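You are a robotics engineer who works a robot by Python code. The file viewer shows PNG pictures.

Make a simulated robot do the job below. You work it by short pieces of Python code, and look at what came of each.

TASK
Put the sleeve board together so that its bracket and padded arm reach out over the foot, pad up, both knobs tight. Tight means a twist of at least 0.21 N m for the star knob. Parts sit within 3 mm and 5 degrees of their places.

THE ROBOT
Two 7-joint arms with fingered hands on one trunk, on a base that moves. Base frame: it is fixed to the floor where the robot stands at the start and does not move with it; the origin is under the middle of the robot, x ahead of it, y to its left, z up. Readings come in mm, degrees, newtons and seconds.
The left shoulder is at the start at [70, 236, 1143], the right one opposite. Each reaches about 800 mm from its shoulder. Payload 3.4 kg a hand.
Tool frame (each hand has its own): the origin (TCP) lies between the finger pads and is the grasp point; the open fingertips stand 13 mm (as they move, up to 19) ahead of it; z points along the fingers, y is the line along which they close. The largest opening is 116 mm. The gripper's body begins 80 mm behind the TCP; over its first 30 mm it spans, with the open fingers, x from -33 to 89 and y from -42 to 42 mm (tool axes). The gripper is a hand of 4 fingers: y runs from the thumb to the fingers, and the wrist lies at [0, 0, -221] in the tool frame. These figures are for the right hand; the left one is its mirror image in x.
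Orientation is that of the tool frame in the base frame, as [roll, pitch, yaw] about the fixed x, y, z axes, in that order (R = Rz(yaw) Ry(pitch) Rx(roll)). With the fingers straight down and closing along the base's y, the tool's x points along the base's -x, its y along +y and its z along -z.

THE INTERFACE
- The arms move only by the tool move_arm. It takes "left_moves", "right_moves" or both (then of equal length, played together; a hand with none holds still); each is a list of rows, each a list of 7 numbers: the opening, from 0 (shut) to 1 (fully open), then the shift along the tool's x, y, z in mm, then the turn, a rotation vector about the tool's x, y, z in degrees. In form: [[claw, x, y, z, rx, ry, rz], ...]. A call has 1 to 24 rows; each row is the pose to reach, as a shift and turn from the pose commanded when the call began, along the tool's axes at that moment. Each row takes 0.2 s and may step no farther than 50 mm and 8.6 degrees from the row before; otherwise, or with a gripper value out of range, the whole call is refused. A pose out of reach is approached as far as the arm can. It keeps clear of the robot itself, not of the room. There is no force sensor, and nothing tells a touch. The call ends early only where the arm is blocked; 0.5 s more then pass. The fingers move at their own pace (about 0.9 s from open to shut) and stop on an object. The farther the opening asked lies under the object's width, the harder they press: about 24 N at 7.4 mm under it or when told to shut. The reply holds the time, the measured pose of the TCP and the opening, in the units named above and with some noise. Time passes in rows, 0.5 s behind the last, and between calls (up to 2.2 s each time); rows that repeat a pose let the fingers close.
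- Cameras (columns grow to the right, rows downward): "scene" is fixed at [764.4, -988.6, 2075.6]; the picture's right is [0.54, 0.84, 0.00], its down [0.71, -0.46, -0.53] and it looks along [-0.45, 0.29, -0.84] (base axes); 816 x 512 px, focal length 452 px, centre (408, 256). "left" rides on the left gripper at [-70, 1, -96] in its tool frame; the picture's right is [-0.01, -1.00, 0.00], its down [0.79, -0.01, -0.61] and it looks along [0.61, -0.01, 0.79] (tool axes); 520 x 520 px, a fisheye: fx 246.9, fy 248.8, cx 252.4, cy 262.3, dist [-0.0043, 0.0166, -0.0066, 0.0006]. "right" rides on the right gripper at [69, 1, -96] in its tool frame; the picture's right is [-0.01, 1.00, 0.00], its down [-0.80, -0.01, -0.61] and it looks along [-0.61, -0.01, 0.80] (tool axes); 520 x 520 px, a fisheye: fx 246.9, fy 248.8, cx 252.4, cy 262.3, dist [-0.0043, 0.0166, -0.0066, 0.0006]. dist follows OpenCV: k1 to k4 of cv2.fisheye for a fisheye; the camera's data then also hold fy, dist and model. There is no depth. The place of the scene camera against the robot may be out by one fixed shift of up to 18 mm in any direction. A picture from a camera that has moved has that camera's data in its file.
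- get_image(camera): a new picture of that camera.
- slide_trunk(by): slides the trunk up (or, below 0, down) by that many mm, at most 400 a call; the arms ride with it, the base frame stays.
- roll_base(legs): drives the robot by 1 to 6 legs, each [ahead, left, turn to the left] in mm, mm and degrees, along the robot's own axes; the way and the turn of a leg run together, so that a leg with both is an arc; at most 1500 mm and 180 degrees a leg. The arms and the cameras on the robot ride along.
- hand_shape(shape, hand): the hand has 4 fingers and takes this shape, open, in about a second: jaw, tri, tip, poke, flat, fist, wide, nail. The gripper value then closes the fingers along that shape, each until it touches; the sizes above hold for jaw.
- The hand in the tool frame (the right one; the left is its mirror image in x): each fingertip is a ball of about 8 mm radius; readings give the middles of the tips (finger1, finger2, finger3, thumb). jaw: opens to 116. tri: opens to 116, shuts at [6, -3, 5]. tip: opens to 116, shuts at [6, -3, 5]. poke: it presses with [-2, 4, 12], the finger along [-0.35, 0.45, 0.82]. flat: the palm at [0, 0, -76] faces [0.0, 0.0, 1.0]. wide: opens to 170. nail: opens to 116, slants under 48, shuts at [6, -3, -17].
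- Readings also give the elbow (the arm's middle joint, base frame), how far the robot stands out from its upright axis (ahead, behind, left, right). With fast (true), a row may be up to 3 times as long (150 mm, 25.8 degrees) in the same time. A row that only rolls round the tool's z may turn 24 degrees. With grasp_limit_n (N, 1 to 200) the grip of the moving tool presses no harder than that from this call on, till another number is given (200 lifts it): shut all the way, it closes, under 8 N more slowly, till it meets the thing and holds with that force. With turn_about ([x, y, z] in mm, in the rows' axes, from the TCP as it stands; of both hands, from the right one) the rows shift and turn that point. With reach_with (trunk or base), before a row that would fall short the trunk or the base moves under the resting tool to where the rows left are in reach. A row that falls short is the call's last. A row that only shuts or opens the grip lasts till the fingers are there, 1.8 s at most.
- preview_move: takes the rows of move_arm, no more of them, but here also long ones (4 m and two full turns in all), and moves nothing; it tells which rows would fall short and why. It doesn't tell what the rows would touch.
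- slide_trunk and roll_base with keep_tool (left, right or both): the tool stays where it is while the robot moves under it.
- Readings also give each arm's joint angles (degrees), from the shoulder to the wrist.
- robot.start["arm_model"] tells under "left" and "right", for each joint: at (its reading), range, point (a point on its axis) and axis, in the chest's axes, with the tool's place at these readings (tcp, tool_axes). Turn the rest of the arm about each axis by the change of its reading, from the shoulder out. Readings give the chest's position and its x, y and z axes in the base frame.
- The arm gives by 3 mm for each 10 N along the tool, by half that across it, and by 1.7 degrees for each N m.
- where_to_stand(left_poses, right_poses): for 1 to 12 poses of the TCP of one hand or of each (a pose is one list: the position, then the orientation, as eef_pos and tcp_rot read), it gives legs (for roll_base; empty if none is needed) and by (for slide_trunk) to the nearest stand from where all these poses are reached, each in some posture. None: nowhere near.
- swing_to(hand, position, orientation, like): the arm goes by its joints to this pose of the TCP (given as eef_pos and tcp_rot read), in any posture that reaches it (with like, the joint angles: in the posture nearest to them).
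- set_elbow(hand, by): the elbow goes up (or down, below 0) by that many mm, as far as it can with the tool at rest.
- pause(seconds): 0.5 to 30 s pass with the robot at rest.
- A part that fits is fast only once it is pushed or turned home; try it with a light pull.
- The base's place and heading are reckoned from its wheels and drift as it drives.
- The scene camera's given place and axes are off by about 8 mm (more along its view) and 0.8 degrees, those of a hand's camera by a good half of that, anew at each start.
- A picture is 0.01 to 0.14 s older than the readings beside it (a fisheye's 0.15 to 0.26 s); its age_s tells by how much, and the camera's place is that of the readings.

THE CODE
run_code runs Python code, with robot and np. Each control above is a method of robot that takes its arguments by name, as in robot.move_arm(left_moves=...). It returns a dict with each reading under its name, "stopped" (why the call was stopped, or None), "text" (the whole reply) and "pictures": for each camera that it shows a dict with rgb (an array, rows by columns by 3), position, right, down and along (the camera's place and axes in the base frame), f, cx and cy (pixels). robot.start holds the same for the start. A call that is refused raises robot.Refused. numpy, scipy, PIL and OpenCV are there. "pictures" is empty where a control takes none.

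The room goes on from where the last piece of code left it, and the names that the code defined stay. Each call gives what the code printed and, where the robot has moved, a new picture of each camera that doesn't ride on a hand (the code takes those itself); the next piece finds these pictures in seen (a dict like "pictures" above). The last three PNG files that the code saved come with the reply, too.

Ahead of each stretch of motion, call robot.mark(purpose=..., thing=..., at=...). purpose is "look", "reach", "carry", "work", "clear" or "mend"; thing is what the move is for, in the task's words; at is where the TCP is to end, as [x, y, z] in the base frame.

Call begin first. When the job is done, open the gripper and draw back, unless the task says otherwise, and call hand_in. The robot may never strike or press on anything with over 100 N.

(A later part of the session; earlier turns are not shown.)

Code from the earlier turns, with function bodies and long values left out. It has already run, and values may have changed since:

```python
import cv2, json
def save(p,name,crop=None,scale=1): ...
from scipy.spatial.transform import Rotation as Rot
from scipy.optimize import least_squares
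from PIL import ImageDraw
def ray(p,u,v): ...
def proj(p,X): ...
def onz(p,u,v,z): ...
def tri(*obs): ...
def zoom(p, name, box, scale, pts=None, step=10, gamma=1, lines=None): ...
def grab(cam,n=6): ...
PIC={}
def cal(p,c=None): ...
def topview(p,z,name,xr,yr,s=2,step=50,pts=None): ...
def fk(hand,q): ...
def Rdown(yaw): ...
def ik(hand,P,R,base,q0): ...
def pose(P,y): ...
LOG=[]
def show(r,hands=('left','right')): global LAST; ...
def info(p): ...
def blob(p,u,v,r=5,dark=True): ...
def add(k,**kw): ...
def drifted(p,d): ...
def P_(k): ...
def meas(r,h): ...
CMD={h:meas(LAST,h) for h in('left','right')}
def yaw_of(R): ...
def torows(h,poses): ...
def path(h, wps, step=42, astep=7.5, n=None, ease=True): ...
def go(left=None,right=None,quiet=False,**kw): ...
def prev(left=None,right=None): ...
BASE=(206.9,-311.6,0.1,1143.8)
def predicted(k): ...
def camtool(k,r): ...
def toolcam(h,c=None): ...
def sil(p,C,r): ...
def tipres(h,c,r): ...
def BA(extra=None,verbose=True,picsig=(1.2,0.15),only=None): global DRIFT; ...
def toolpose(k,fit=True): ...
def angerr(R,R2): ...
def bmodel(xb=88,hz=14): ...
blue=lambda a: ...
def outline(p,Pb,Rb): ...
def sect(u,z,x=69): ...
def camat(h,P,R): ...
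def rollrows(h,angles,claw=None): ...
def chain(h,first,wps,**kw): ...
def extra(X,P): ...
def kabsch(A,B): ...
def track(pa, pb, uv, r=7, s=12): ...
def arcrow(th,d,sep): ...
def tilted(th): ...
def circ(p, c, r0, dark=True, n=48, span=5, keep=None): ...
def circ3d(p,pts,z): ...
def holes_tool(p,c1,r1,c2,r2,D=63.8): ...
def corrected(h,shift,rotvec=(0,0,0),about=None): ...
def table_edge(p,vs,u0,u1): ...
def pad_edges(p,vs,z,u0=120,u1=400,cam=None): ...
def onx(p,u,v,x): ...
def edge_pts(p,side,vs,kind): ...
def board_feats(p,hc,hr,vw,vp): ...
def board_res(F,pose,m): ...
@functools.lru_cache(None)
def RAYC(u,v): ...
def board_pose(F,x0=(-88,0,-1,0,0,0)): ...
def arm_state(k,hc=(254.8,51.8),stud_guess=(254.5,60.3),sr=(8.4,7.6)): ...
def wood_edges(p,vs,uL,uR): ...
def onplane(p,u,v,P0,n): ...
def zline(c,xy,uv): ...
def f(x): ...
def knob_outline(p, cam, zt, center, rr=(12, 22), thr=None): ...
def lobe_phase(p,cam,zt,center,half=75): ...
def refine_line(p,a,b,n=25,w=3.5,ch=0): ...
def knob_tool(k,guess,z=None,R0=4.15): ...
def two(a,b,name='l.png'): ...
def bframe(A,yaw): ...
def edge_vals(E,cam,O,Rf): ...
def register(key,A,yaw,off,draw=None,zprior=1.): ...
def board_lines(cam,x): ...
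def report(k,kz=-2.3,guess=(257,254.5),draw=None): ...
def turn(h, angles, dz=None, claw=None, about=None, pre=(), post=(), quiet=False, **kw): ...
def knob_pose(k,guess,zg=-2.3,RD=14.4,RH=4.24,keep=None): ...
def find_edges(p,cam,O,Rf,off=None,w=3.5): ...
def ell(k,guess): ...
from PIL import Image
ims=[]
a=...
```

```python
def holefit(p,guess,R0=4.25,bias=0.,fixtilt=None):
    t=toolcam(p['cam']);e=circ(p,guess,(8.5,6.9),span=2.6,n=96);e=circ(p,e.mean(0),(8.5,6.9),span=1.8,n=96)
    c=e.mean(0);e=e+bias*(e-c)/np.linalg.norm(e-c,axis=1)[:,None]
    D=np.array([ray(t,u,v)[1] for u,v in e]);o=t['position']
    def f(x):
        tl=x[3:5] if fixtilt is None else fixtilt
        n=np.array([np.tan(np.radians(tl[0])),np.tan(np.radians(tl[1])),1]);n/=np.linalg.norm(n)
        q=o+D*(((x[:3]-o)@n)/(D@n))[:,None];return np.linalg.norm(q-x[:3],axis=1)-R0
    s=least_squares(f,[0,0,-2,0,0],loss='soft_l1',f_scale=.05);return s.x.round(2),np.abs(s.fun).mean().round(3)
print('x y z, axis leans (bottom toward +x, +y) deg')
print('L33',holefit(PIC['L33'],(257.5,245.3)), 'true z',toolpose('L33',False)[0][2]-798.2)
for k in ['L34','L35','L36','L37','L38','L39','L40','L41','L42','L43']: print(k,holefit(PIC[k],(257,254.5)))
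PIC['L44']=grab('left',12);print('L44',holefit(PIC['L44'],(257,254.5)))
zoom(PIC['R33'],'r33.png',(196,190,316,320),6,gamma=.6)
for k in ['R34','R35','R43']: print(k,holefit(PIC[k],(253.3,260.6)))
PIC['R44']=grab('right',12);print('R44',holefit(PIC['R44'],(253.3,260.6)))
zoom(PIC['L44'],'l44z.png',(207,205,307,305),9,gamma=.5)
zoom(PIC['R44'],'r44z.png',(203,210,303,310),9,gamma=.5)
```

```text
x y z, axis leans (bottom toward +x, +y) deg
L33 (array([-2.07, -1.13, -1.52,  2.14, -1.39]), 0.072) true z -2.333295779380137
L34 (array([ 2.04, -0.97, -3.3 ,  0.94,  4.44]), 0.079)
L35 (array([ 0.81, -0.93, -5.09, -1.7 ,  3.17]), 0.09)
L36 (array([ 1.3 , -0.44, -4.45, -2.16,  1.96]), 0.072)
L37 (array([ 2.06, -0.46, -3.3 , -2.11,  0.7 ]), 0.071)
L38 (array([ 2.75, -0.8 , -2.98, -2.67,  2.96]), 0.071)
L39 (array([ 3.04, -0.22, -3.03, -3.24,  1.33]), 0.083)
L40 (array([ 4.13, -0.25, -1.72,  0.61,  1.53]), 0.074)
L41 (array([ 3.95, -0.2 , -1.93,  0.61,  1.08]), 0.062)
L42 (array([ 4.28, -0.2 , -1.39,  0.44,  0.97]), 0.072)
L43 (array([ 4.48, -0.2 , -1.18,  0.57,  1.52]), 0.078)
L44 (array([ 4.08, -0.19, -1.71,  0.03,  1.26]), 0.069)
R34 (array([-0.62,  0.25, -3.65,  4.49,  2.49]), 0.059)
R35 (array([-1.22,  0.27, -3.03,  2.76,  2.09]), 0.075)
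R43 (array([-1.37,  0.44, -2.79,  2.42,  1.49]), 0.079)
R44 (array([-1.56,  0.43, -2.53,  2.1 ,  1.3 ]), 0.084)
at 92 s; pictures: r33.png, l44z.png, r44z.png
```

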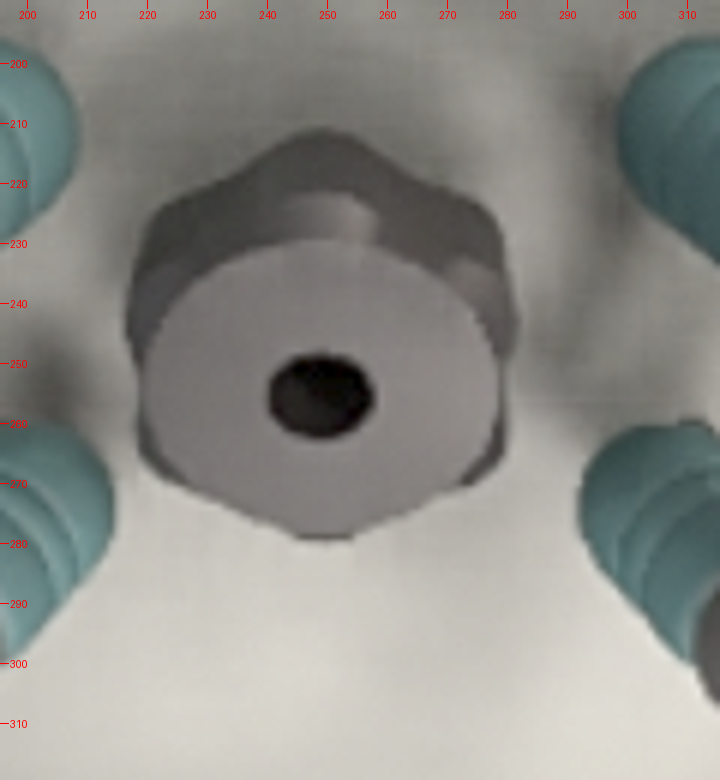

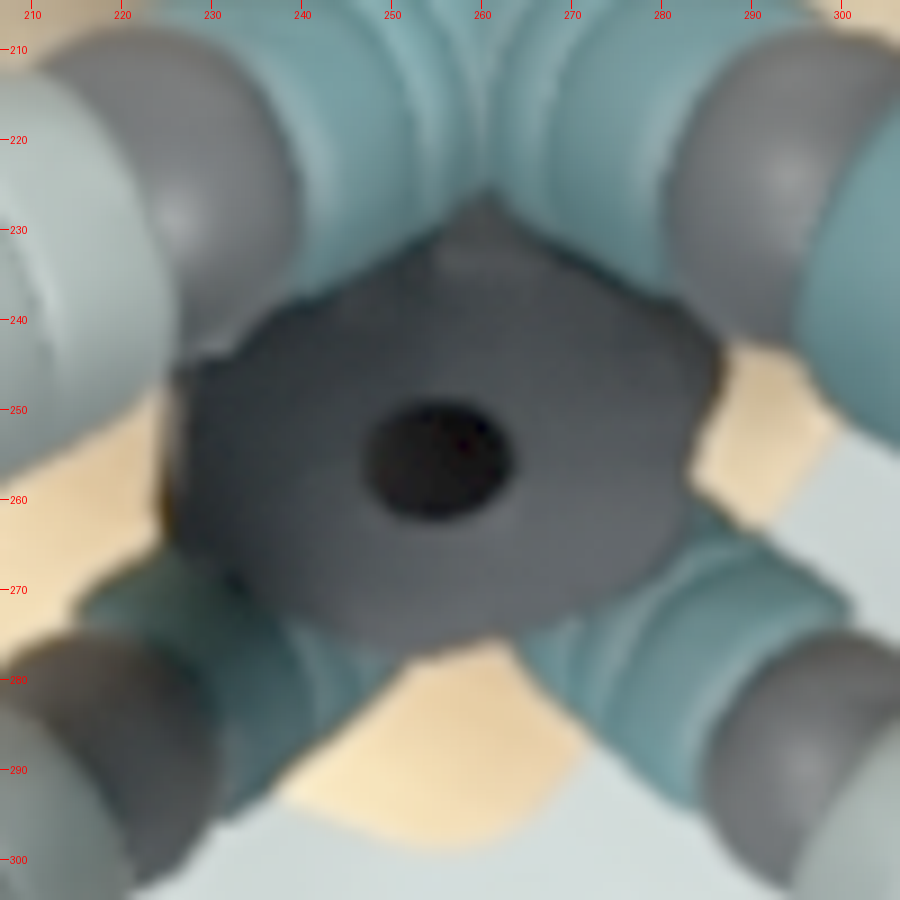

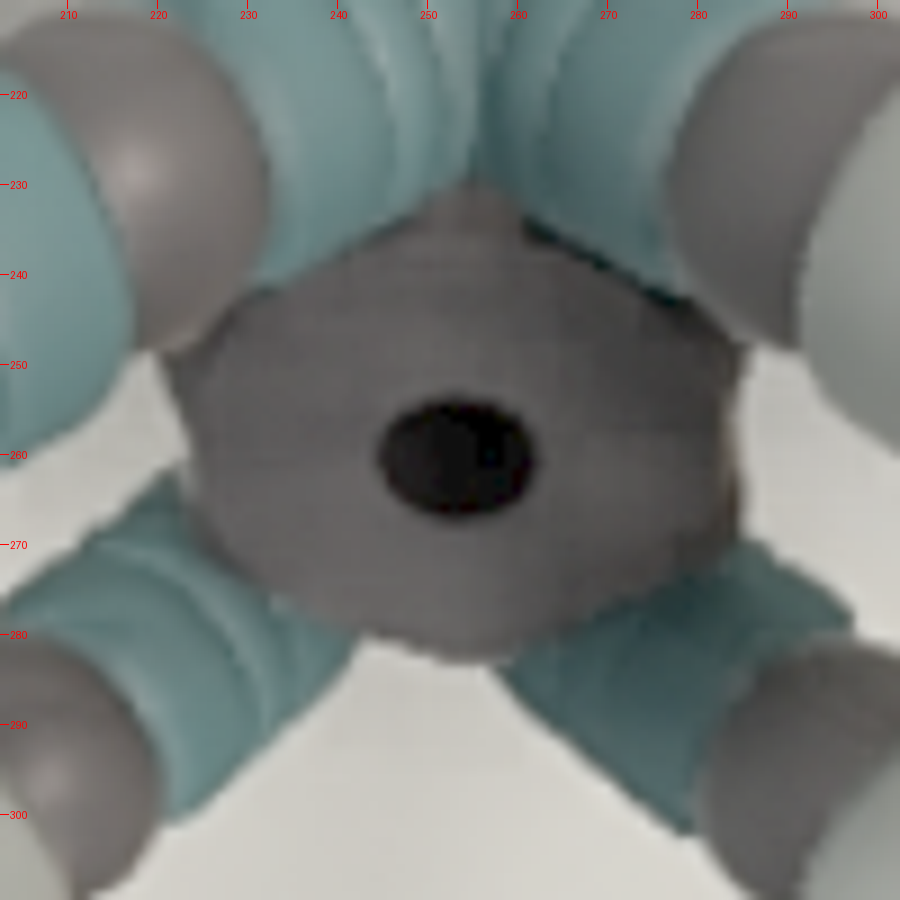

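```python
p=cal(PIC['R32']);print(p['position'],proj(p,np.array([614,-314.3,924.3])),proj(p,np.array([610.4,-378,924.3])))
Image.fromarray(PIC['R32']['rgb']).resize((1040,1040)).save('r32.png')
zoom(PIC['R32'],'r32z.png',(420,320,520,440),8)
t=toolcam('right')
for P,y in [((760,-395,860),80),((750,-410,860),72),((743,-425,862),65),((745,-400,865),75)]:
    R=Rdown(y);q=dict(t);q['position']=np.array(P)+R@t['position']
    for a in('right','down','along'):q[a]=R@t[a]
    d=np.array([614,-314.3,924.3])-q['position']
    print(P,y,proj(q,np.array([614,-314.3,924.3])),proj(q,np.array([610.4,-378,924.3])),np.linalg.norm(d).round(),np.degrees(np.arctan2(d[1],d[0])).round())
```

```text
[ 763.31 -553.58  949.65] [496.29 396.34] [531.31 363.02]
(760, -395, 860) 80 [489.61 379.85] [546.13 315.93] 202.0 132.0
(750, -410, 860) 72 [495.01 375.41] [544.94 312.91] 199.0 125.0
(743, -425, 862) 65 [500.23 368.75] [541.84 309.6 ] 202.0 120.0
(745, -400, 865) 75 [483.77 372.75] [535.64 306.05] 192.0 127.0
at 92 s; pictures: r32.png, r32z.png
```

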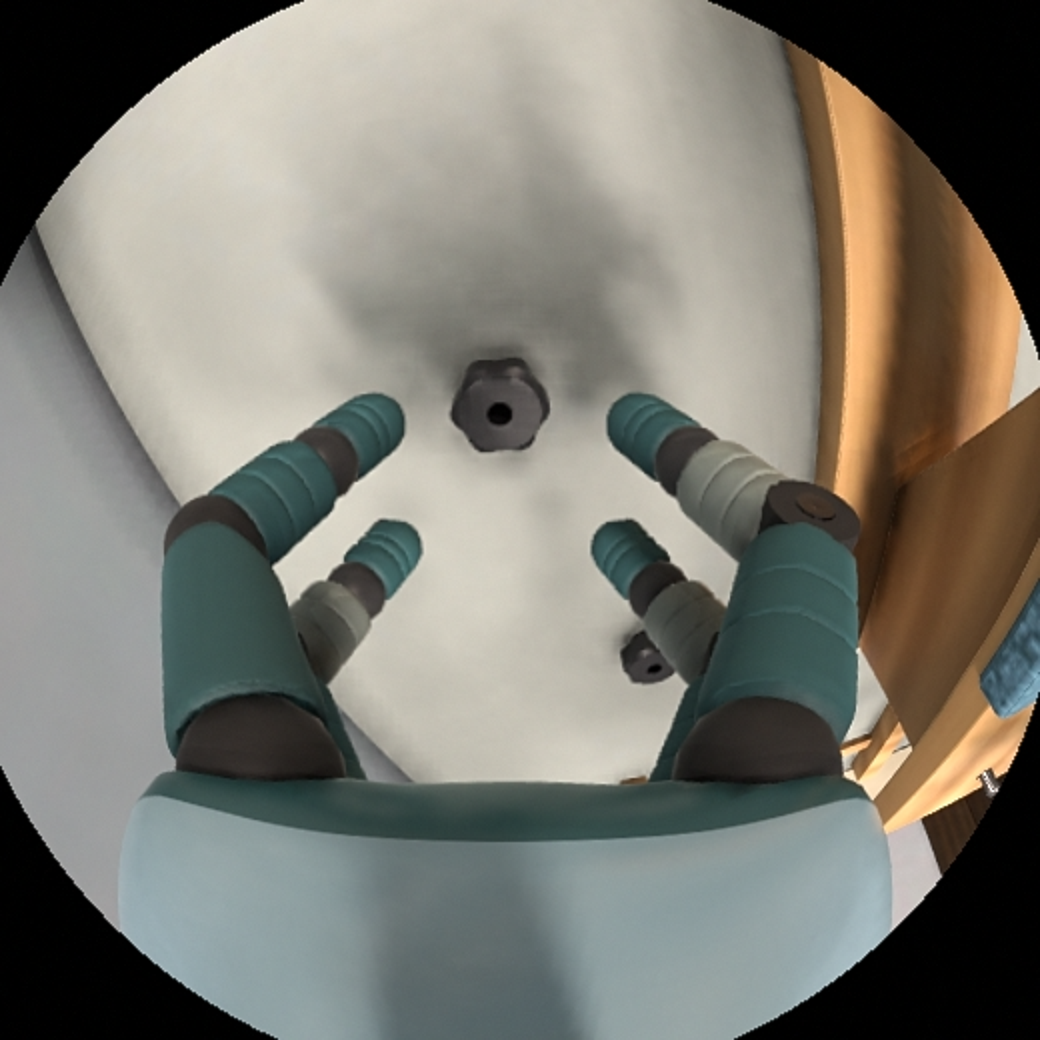

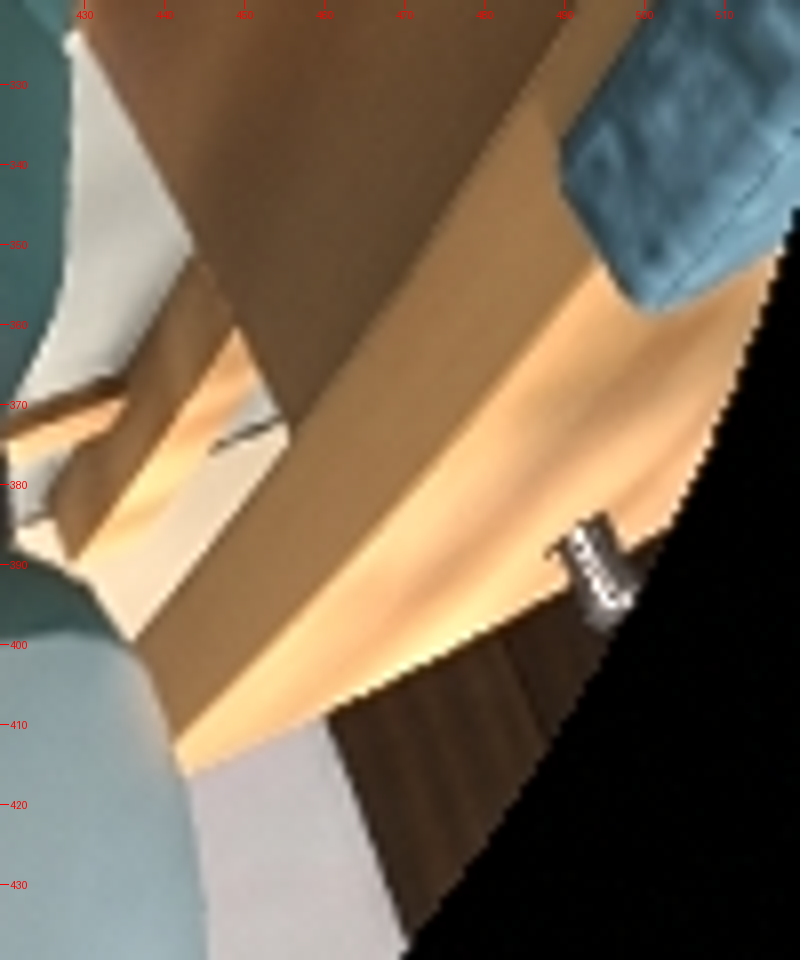

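```python
Rl=Rdown(77)@Rot.from_euler('x',-10,degrees=True).as_matrix()
Pl=np.array([738,-387,866.])
q=camat('right',Pl,Rl);print(Rl[:,2],q['position'],proj(q,np.array([614,-314.3,924.3])),proj(q,np.array([614,-314.3,945])),proj(q,np.array([614,-314.3,911.5])))
print(BASE,ik('right',Pl,Rl,BASE,np.array(LAST['right_joint angles'])))
pr=path('right',[(Pl,Rl,0.)],step=35)
prev(right=pr);print(len(pr))
```

```text
[-0.17  0.04 -0.98] [ 738.34 -457.01  960.79] [469.22 337.95] [485.68 361.1 ] [459.02 324.47]
(206.9, -311.6, 0.1, 1143.8) (array([  79.12,   15.47,  -82.98,   61.  ,   87.53,  -93.77, -121.69]), 0.00010910480445906755, array([ 541.59, -590.73, 1097.48]))
every row is in reach
right fingertips at the last pose, as now bent (base frame): [[730.0, -404.0, 865.0], [733.0, -366.0, 866.0], [754.0, -371.0, 860.0], [736.0, -406.0, 864.0]]
5
at 92 s; pictures: scene
```

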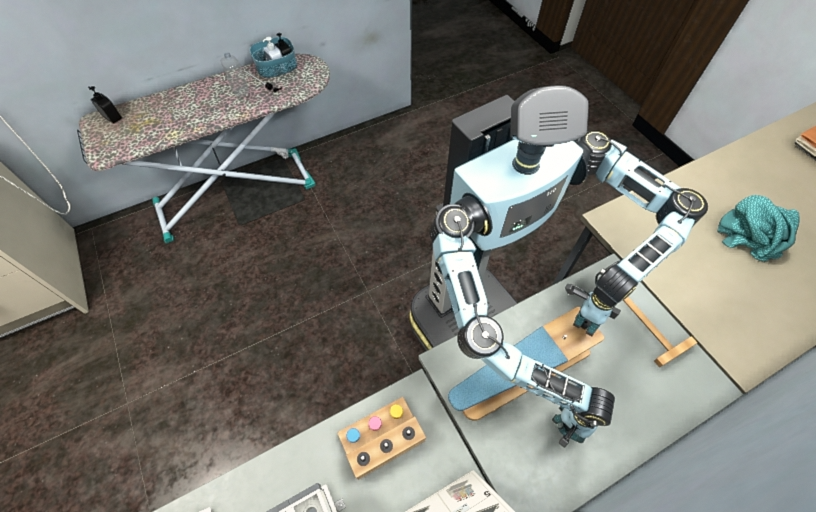

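```python
robot.mark(purpose="look",thing="rear star knob on its stud (side view, the thread did not catch)",at=Pl.tolist())
r=go(right=pr+[pr[-1]])
PIC['R45']=grab('right',8);PIC['L45']=grab('left',4);report('L45')
Image.fromarray(PIC['R45']['rgb']).resize((1040,1040)).save('r45.png')
def side(p,name,c=(614,-314.3,926),half=30,scale=16,gamma=.7,marks=True):
    # upright virtual view of the stud, mm grid at the stud's distance
    q=cal(p);c=np.array(c,float);d=c-q['position'];D=np.linalg.norm(d);a=d/D;rt=np.cross(a,[0,0,1]);rt/=np.linalg.norm(rt);up=np.cross(rt,a)
    g=(np.arange(2*half*scale)+.5)/scale-half;X,Y=np.meshgrid(g,-g)
    W=c+X[...,None]*rt+Y[...,None]*up
    M=np.c_[q['right'],q['down'],q['along']];v=(W-q['position'])@M
    th=np.arctan2(np.hypot(v[...,0],v[...,1]),v[...,2]);k=[-0.0043,0.0166,-0.0066,0.0006]
    td=th*(1+k[0]*th**2+k[1]*th**4+k[2]*th**6+k[3]*th**8);rr=np.hypot(v[...,0],v[...,1])
    u=246.9*td*v[...,0]/rr+252.4;w=248.8*td*v[...,1]/rr+262.3
    u0,w0=proj(q,c);cu,cw=u[half*scale-1:half*scale+1,half*scale-1:half*scale+1].mean(),w[half*scale-1:half*scale+1,half*scale-1:half*scale+1].mean()
    im=cv2.remap((255*(p['rgb']/255.)**gamma).astype(np.float32),(u+u0-cu).astype(np.float32),(w+w0-cw).astype(np.float32),cv2.INTER_CUBIC).clip(0,255).astype(np.uint8)
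    I=Image.fromarray(im);dr=ImageDraw.Draw(I)
    if marks:
        for m in range(-half,half+1):
            x=(m+half)*scale;L=14 if m%5==0 else 6
            dr.line([x,0,x,L],fill='red');dr.line([0,x,L,x],fill='red')
            if m%5==0: dr.text((x-5,16),str(m),fill='red');dr.text((16,x-5),str(-m),fill='red')
    if name: I.save(name)
    return im,rt,up,D
im,rt,up,D=side(PIC['R45'],'s45.png');print(rt,up,D)
```

```text
t 93.5 stopped: None base [204.6, -312.1, 0.2] chest [211.2, -311.1, 1164.3]
  right [736.7, -384.9, 868.0] [169.8, -0.1, -103.0] open 7.1 q [77.6, 15.8, -84.0, 62.4, 86.7, -91.9, -120.7]
   err right [-1.3  2.1  2. ] [-0.05  0.22 -0.  ]
L45 TCP [ 610.09 -317.34  943.25] yaw -155.94 | knob in tool [ 3.64 -0.16 -2.3 ] r 4.26 [256.2  255.19] | stud A [ 613.19 -315.26   -1.18  -94.2 ] {'L': 12, 'R': 37, 'rear': 10, 'seam': 33} | knob-stud [ 0.16 -0.45] top over board 35.1
[ 0.75  0.66 -0.  ] [-0.12  0.14  0.98] 192.18048788806203
at 94 s; pictures: scene, r45.png, s45.png
```

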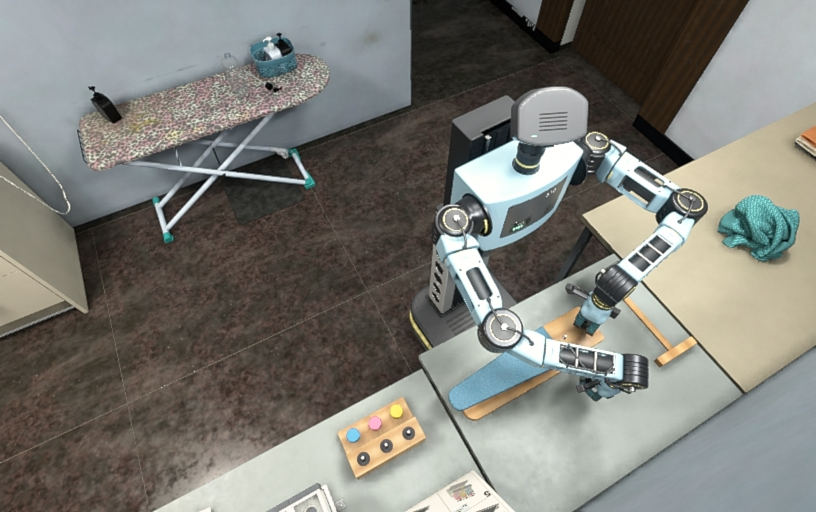

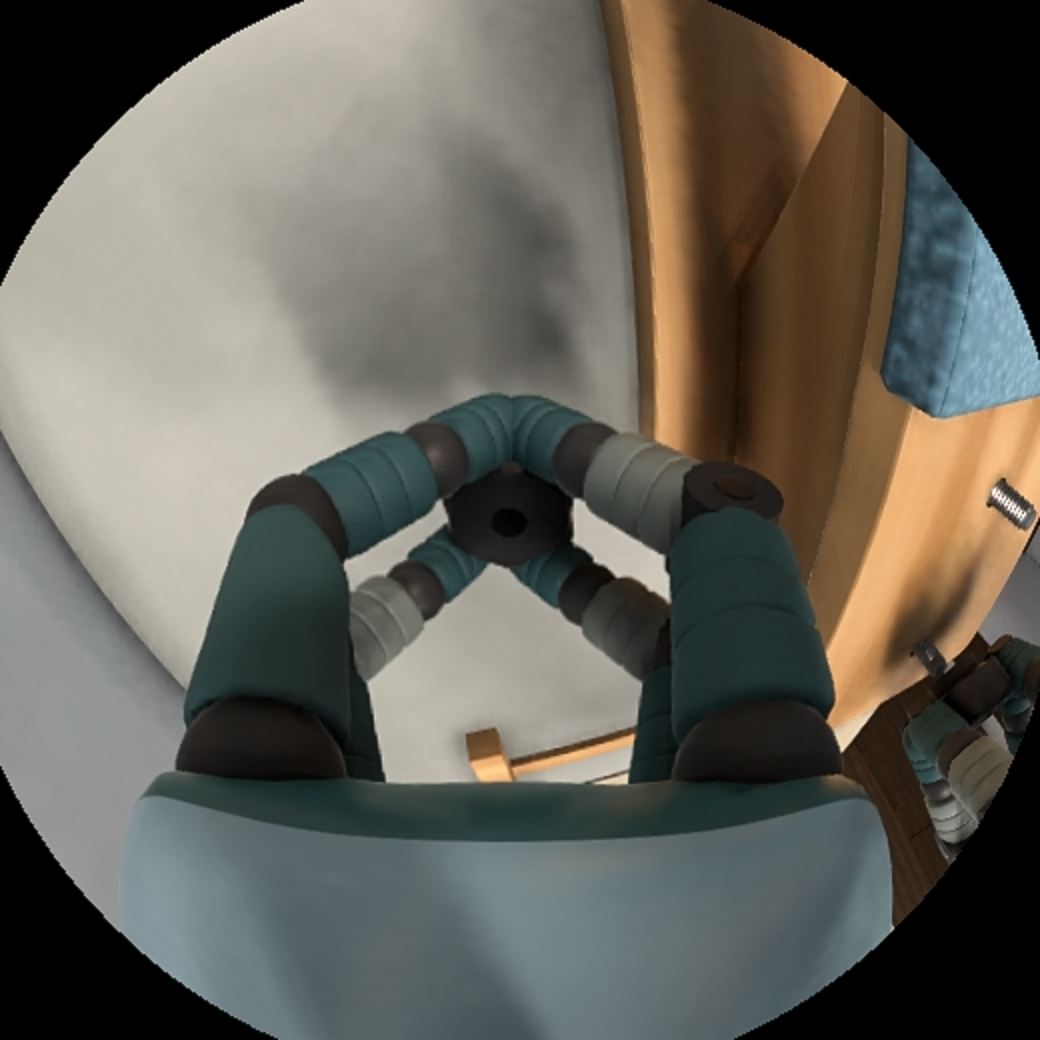

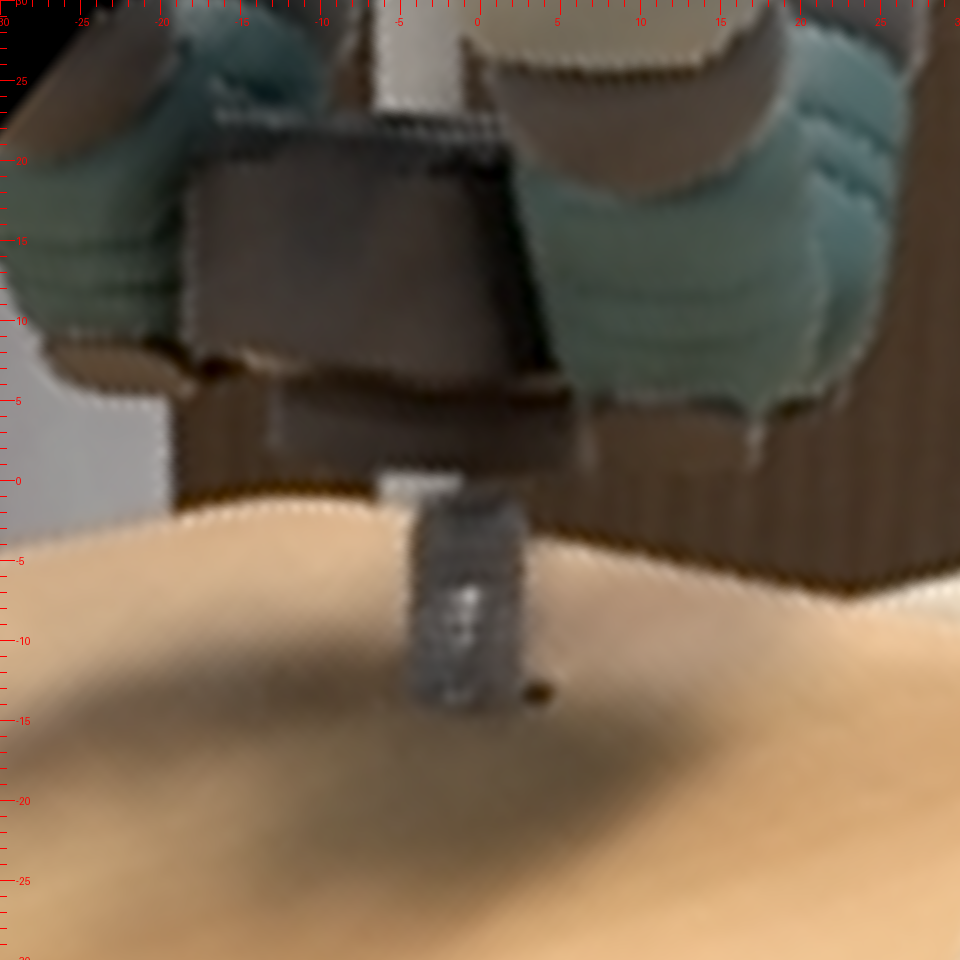

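```python
PIC['R45']=grab('right',25)
im,rt,up,D=side(PIC['R45'],None,c=(614,-314.3,933),half=24,scale=20,gamma=1,marks=False)
a=np.clip((im.astype(float)-8)*3.2,0,255).astype(np.uint8)
I=Image.fromarray(a);dr=ImageDraw.Draw(I)
for m in range(-24,25):
    x=(m+24)*20;L=14 if m%5==0 else 6
    dr.line([x,0,x,L],fill='red');dr.line([0,x,L,x],fill='red')
    if m%5==0: dr.text((x-5,16),str(m),fill='red');dr.text((16,x-5),str(-m),fill='red')
I.save('s45e.png')
side(PIC['R45'],'sB.png',c=(610.4,-378,918),half=14,scale=30,gamma=1)
zoom(PIC['R45'],'r45z.png',(440,300,520,390),11,gamma=.55)
```

```text
at 94 s; pictures: s45e.png, sB.png, r45z.png
```

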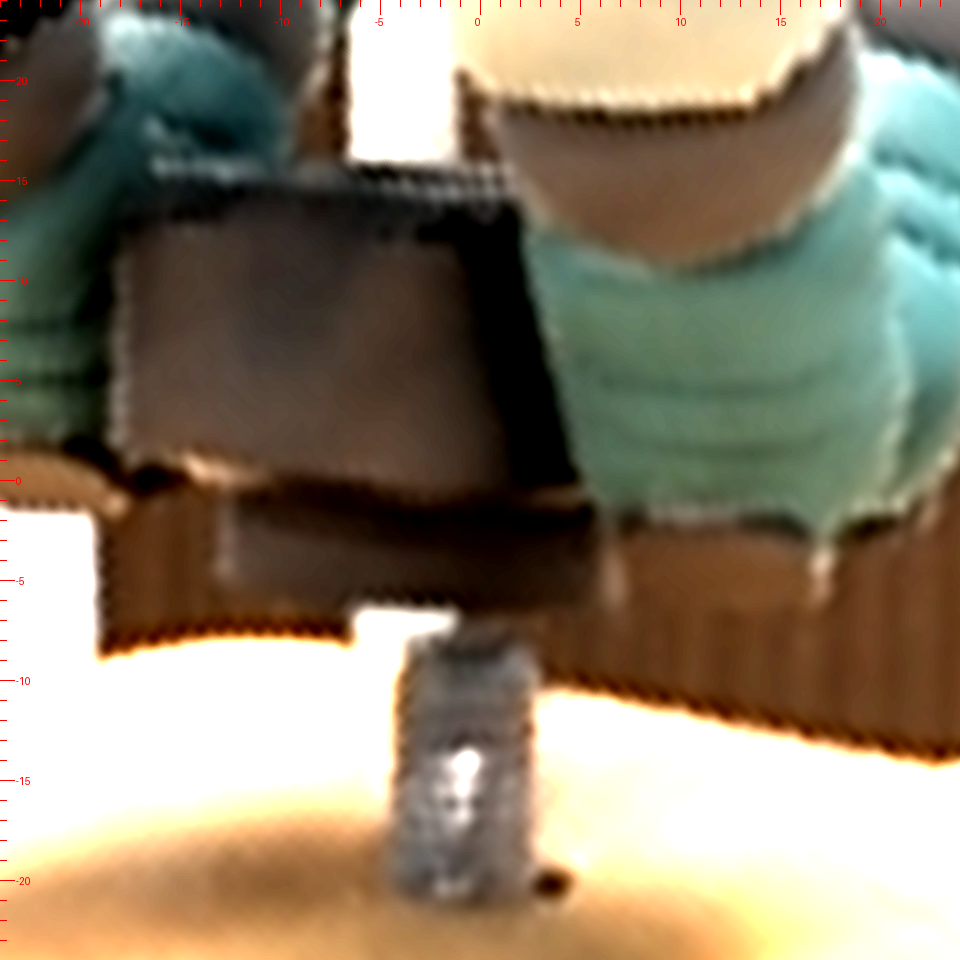

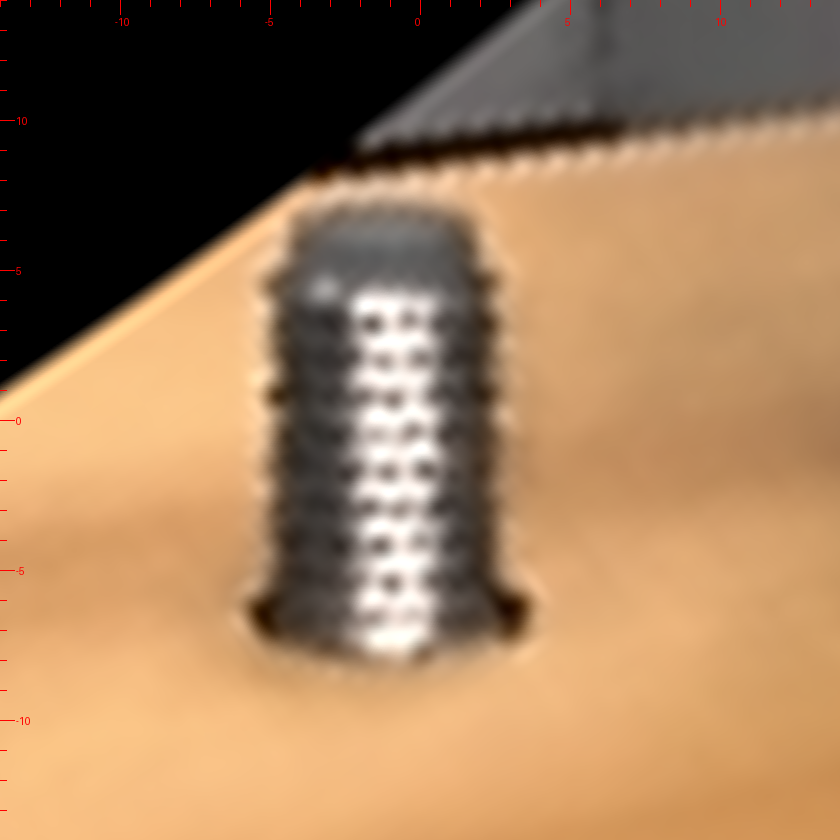

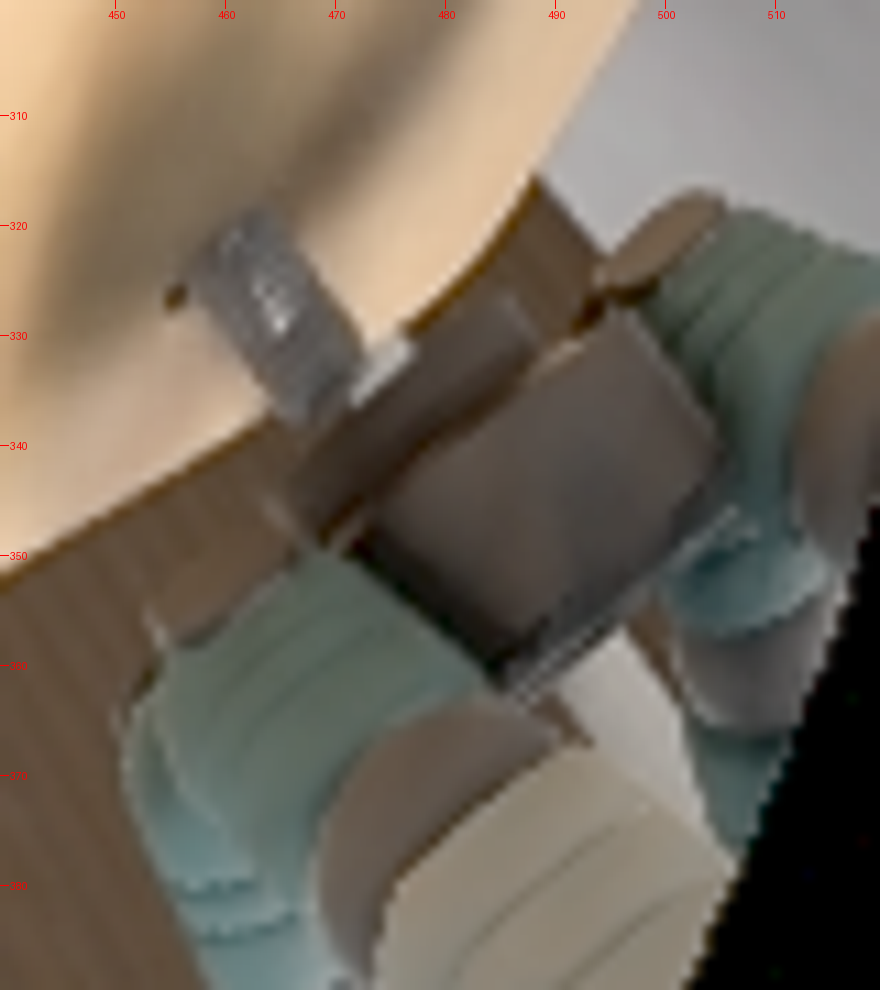

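```python
def sidev(p,name,z=933,gain=3.2,half=24,scale=20,c=None):
    c=(614,-314.3,z) if c is None else c
    im,rt,up,D=side(p,None,c=c,half=half,scale=scale,gamma=1,marks=False)
    a=(255*np.clip((im.astype(float)-6)*gain/255,0,None)).astype(float);a=255*(a/255)/(1+(a/255)**3)**(1/3)
    I=Image.fromarray(a.clip(0,255).astype(np.uint8));dr=ImageDraw.Draw(I)
    for m in range(-half,half+1):
        x=(m+half)*scale;L=14 if m%5==0 else 6;E=2*half*scale
        dr.line([x,0,x,L],fill='red');dr.line([0,x,L,x],fill='red');dr.line([x,E-L,x,E],fill='red');dr.line([E-L,x,E,x],fill='red')
        if m%5==0: dr.text((x-5,16),str(m),fill='red');dr.text((16,x-5),str(-m),fill='red');dr.text((x-5,E-28),str(m),fill='red')
    if name: I.save(name)
    return I,rt
robot.mark(purpose="mend",thing="rear star knob (wind the wrist back and line the knob up with the stud)",at=[610,-315,943])
an=-np.array([11,33,56,79,101,124,147,169,180,180,180.])
r=turn('left',an)
PIC['R46']=grab('right',20);PIC['L46']=grab('left',6);report('L46');print(holefit(PIC['L46'],(257,254.5)))
sidev(PIC['R46'],'s46.png')
```

```text
t 96.5 None left [ 611.8 -314.5  942.9] err [ 1.9  0.7 -0.3] [-0.08  0.16 -0.1 ] j7 17.4 open 7.1 [[-19.4, 2.8, 1.6], [19.1, 8.3, 2.8], [18.6, -11.0, 2.8], [-18.8, -3.6, 1.0]]
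L46 TCP [ 612.57 -314.5   943.23] yaw 23.86 | knob in tool [ 3.68 -0.14 -2.3 ] r 4.22 [256.2  255.23] | stud A [ 614.49 -315.2    -0.45  -93.55] {'L': 35, 'R': 13, 'rear': 18, 'seam': 9} | knob-stud [-5.23 -0.93] top over board 34.4
(array([ 5.08, -0.15, -0.41,  0.23,  1.01]), 0.065)
at 97 s; pictures: scene, s46.png
```

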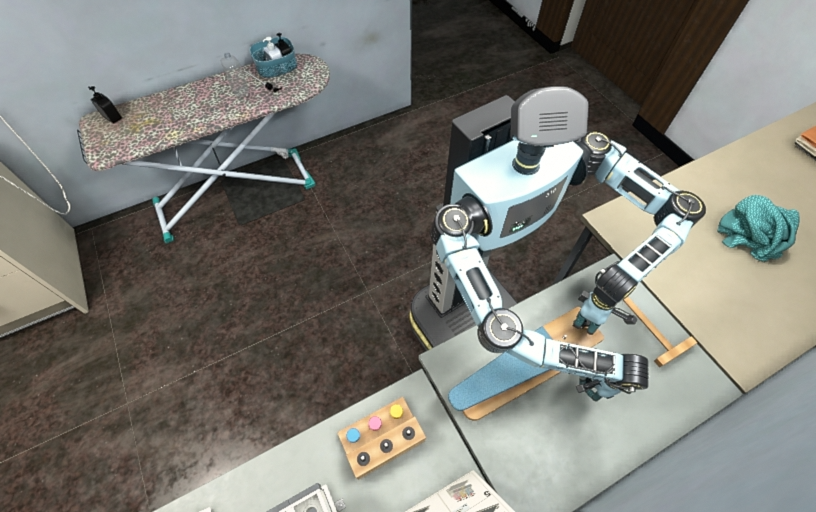

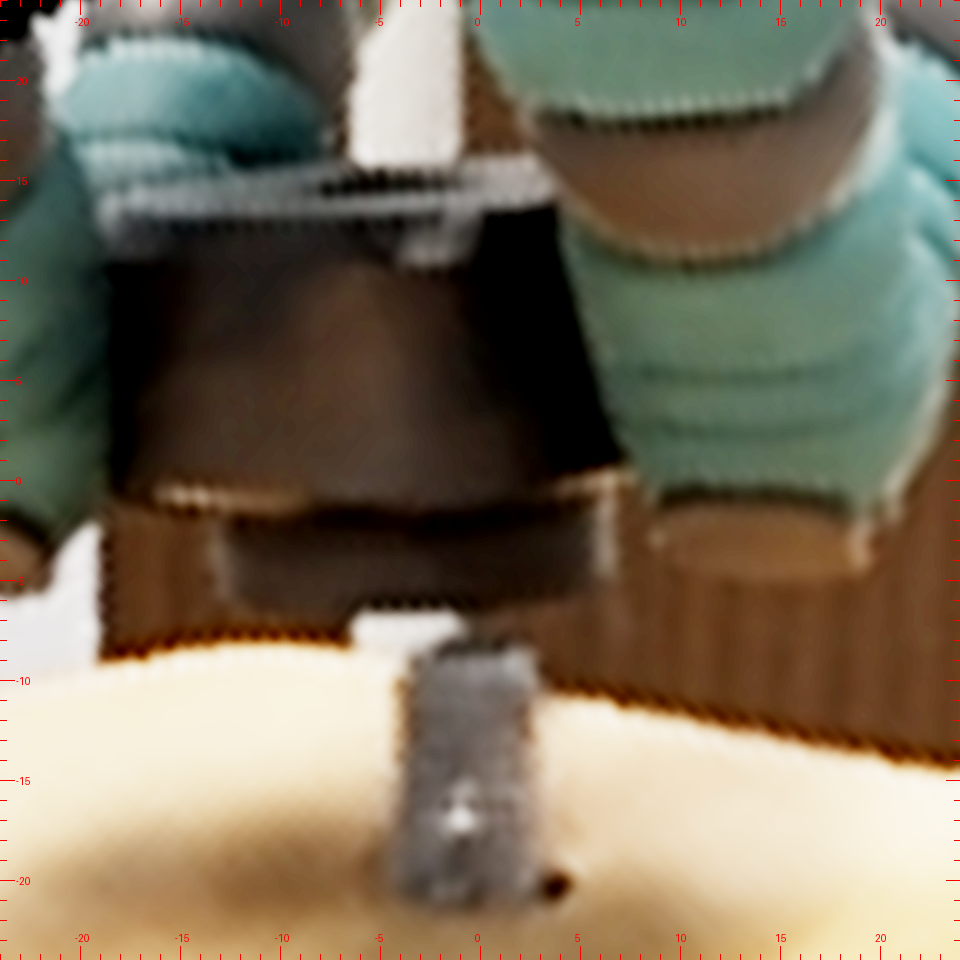

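```python
def Qt(t):
    a=np.array([np.tan(np.radians(t[0])),np.tan(np.radians(t[1])),1.]);a/=np.linalg.norm(a)
    v=np.cross([0,0,1.],a);n=np.linalg.norm(v)
    return np.eye(3) if n<1e-9 else Rot.from_rotvec(v/n*np.arcsin(n)).as_matrix()
def kpose(H,yaw,t,h):
    R=Rdown(yaw)@Qt(t).T;return np.array(H,float)-R@np.array(h,float),R
tL=np.array([-3.6,2.7]);hL=np.array([.8,1.6,17.1]);HL=np.array([612.55,-314.4,926.3])
P0,R0_=CMD['left'];y0=yaw_of(R0_);print(y0)
P1,R1=kpose(HL,168,tL,hL);print(P1)
ys=[y0+a for a in(11,33,56,79,101,121)]
rows=[(P0+(P1-P0)*(i+1)/9,Rdown(y),0.) for i,y in enumerate(ys)]
for i,(y,f) in enumerate(((ys[-1]+8,.25),(ys[-1]+15.5,.6),(168-1.5,.9),(168,1.))):
    rows.append((P0+(P1-P0)*min(1,(7+i)/9),Rdown(y)@Qt(tL*f).T,0.))
rows+=[rows[-1]]
print(np.array(torows('left',rows)).round(1))
robot.mark(purpose="mend",thing="rear star knob (line it up with the stud)",at=P1.tolist())
r=go(left=rows)
PIC['R47']=grab('right',20);PIC['L47']=grab('left',6);report('L47');print(holefit(PIC['L47'],(257,254.5)))
sidev(PIC['R47'],'s47.png')
```

```text
23.99964348542992
[ 610.88 -313.23  943.37]
[[   0.    -0.2    0.2   -0.    -0.2    0.1  -11. ]
 [   0.    -0.4    0.3   -0.    -0.2    0.   -33. ]
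 [   0.    -0.6    0.5   -0.1   -0.2   -0.   -56. ]
 [   0.    -0.8    0.6   -0.1   -0.2   -0.1  -79. ]
 [   0.    -0.9    0.8   -0.1   -0.2   -0.1 -101. ]
 [   0.    -1.1    0.9   -0.1   -0.2   -0.2 -121. ]
 [   0.    -1.3    1.1   -0.1    1.2   -0.5 -129. ]
 [   0.    -1.5    1.2   -0.1    3.2   -1.1 -136.5]
 [   0.    -1.7    1.4   -0.2    4.9   -1.9 -142.4]
 [   0.    -1.7    1.4   -0.2    5.4   -2.1 -143.9]
 [   0.    -1.7    1.4   -0.2    5.4   -2.1 -143.9]]
t 98.9 stopped: None base [204.6, -312.1, 0.2] chest [211.1, -311.1, 1164.3]
  left [611.2, -314.0, 944.1] [-177.3, -3.3, -12.1] open 7.1 q [84.4, 17.0, -84.6, 103.9, -98.6, 96.7, 163.9]
   err left [ 0.3 -0.8  0.7] [ 0.06  0.29 -0.02]
L47 TCP [ 609.35 -315.99  943.49] yaw 167.99 | knob in tool [ 3.73 -0.14 -2.3 ] r 4.25 [256.19 255.27] | stud A [ 612.54 -315.35   -0.51  -93.31] {'L': 4, 'R': 37, 'rear': 15, 'seam': 21} | knob-stud [ 0.31 -1.37] top over board 34.9
(array([ 5.18, -0.09, -0.31,  1.37, -0.42]), 0.07)
at 99 s; pictures: scene, s47.png
```

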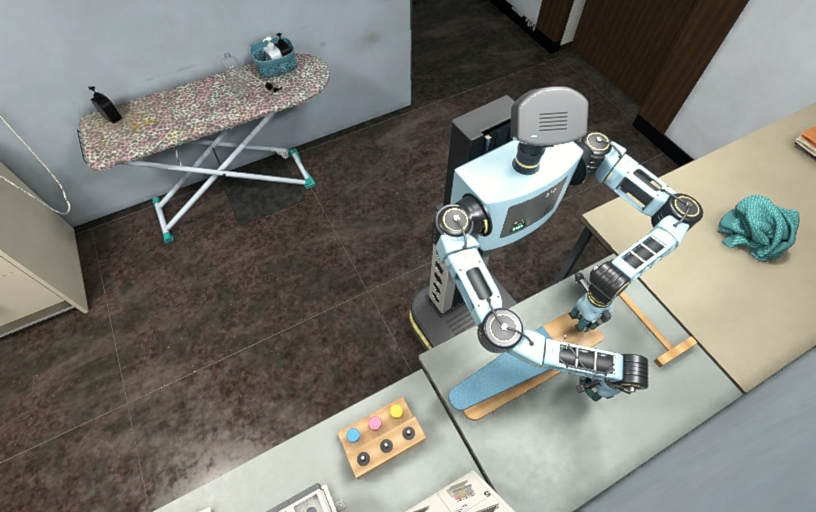

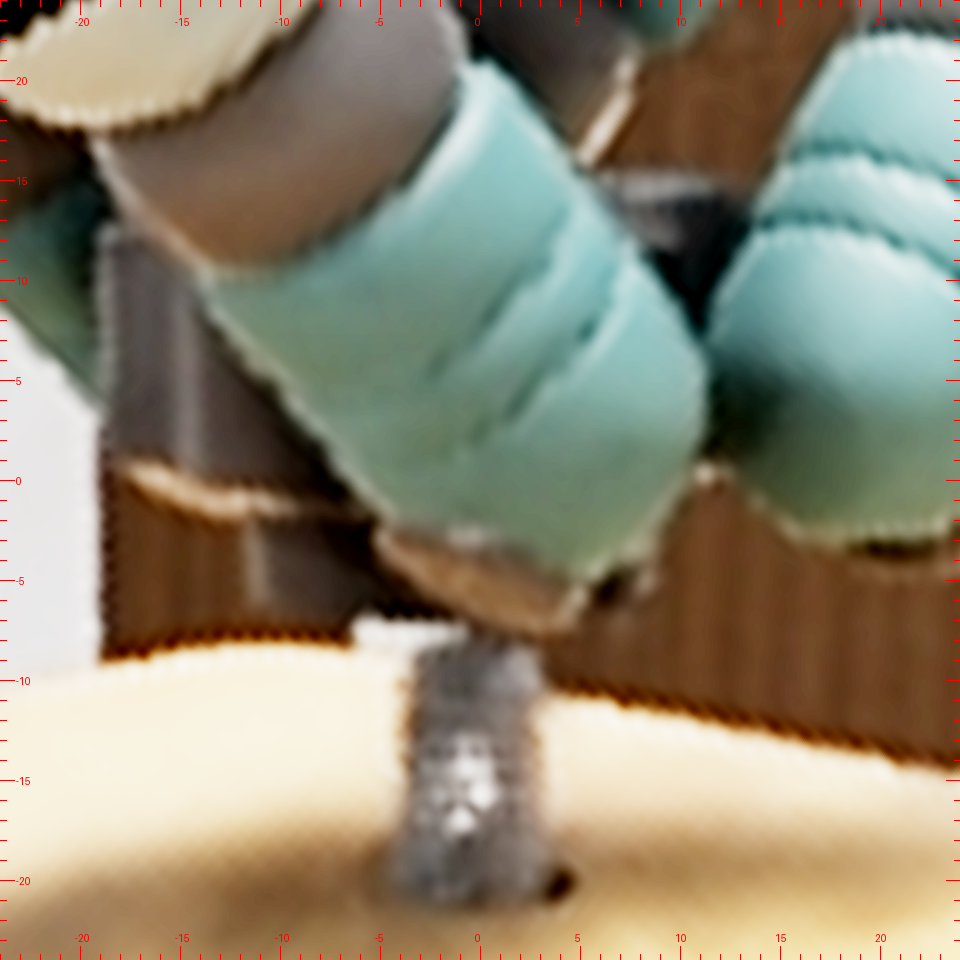

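```python
tL=np.array([-4.0,1.6]);hL=np.array([.6,1.2,17.1])
P0,R0_=CMD['left'];Hnow=P0+R0_@hL;print(Hnow)
HL=Hnow+[.85,.7,-4.2]
P1,R1=kpose(HL,168,tL,hL)
Pm,_=kpose(HL+[0,0,2.6],168,tL,hL)
robot.mark(purpose="carry",thing="rear star knob onto its stud",at=P1.tolist())
r=go(left=[(Pm,R1,0.),((Pm+P1)/2,R1,0.),(P1,R1,0.),(P1,R1,0.)])
PIC['R48']=grab('right',20);PIC['L48']=grab('left',6);report('L48');print(holefit(PIC['L48'],(257,254.5)))
sidev(PIC['R48'],'s48.png')
```

```text
[ 612.44 -313.97  926.31]
t 99.9 stopped: None base [204.6, -312.1, 0.2] chest [211.2, -311.1, 1164.3]
  left [613.1, -313.5, 938.1] [-178.6, -3.9, -12.1] open 7.1 q [83.6, 18.4, -84.5, 104.9, -99.4, 95.2, 163.5]
   err left [ 1.4 -1.3 -1. ] [-0.17  0.14 -0.06]
L48 TCP [ 611.64 -312.95  938.71] yaw 167.95 | knob in tool [ 3.74 -0.14 -2.3 ] r 4.26 [256.19 255.28] | stud A [ 613.95 -314.08   -2.55  -94.21] {'L': 4, 'R': 37, 'rear': 15, 'seam': 22} | knob-stud [1.2  0.46] top over board 32.2
(array([ 5.35, -0.11, -0.13,  0.85, -0.21]), 0.073)
at 100 s; pictures: scene, s48.png
```

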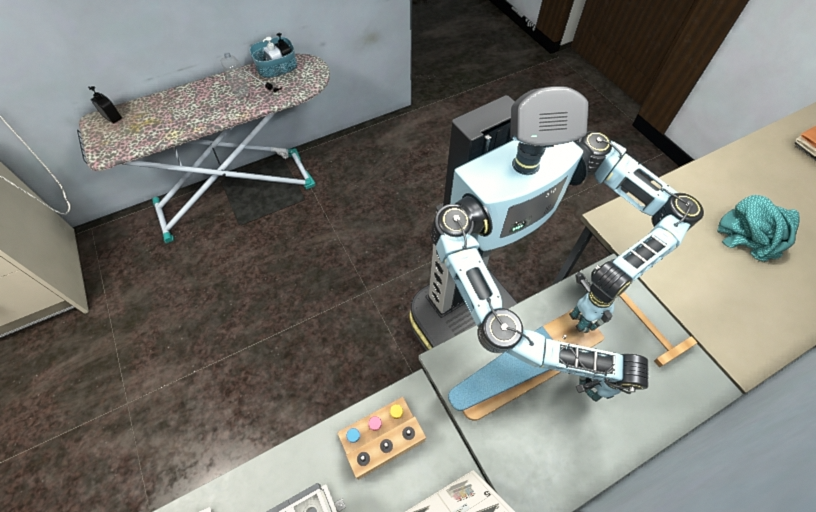

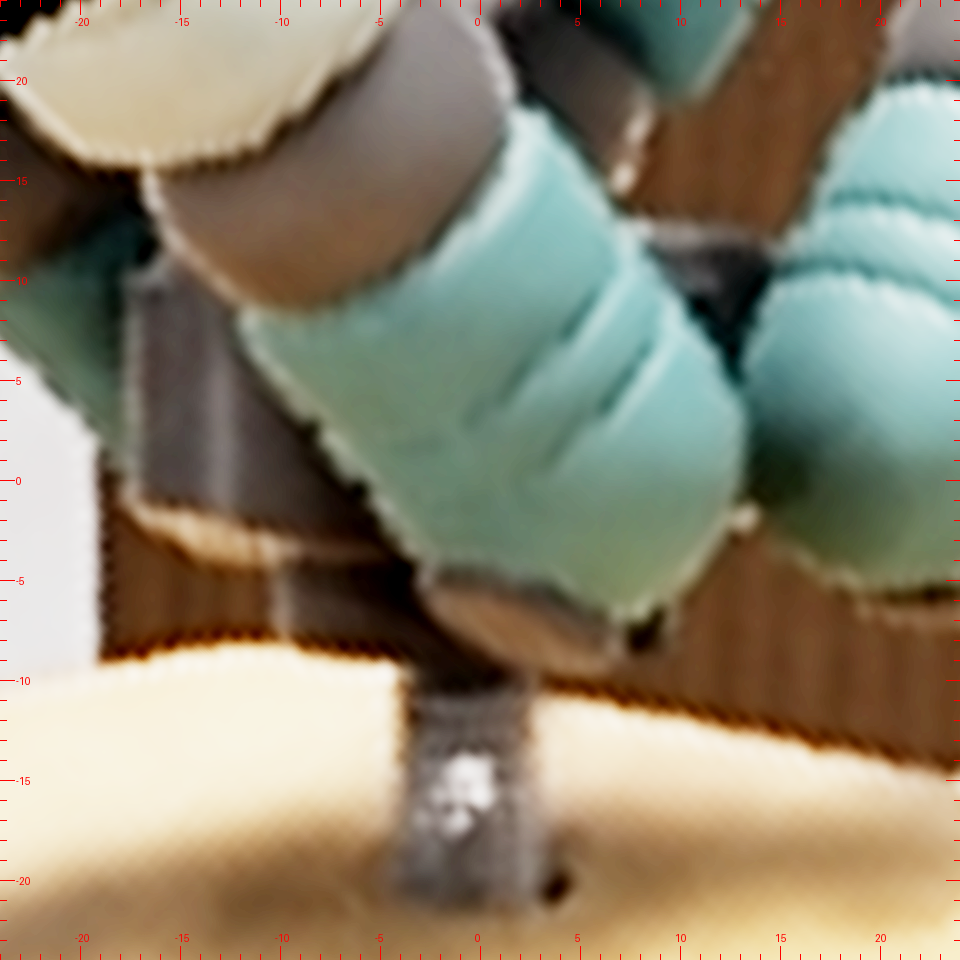

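```python
r=robot.pause(seconds=.5);LAST=r;print(r['left_eef_pos'],CMD['left'][0],r['left_fingertips'])
PIC['R49']=grab('right',20);PIC['L49']=grab('left',6);report('L49');print(holefit(PIC['L49'],(257,254.5)))
sidev(PIC['R49'],'s49.png')
```

```text
[612.9, -313.9, 938.5] [ 611.68 -312.19  939.15] [[-19.4, 2.8, 1.6], [19.1, 8.3, 2.8], [18.6, -11.0, 2.8], [-18.8, -3.6, 1.0]]
L49 TCP [ 611.45 -313.41  939.01] yaw 167.97 | knob in tool [ 3.76 -0.15 -2.3 ] r 4.25 [256.19 255.3 ] | stud A [ 613.72 -314.69   -0.69  -94.1 ] {'L': 6, 'R': 37, 'rear': 15, 'seam': 22} | knob-stud [1.27 0.6 ] top over board 30.7
(array([ 5.52, -0.13,  0.11,  1.61,  0.06]), 0.068)
at 100 s; pictures: scene, s49.png
```

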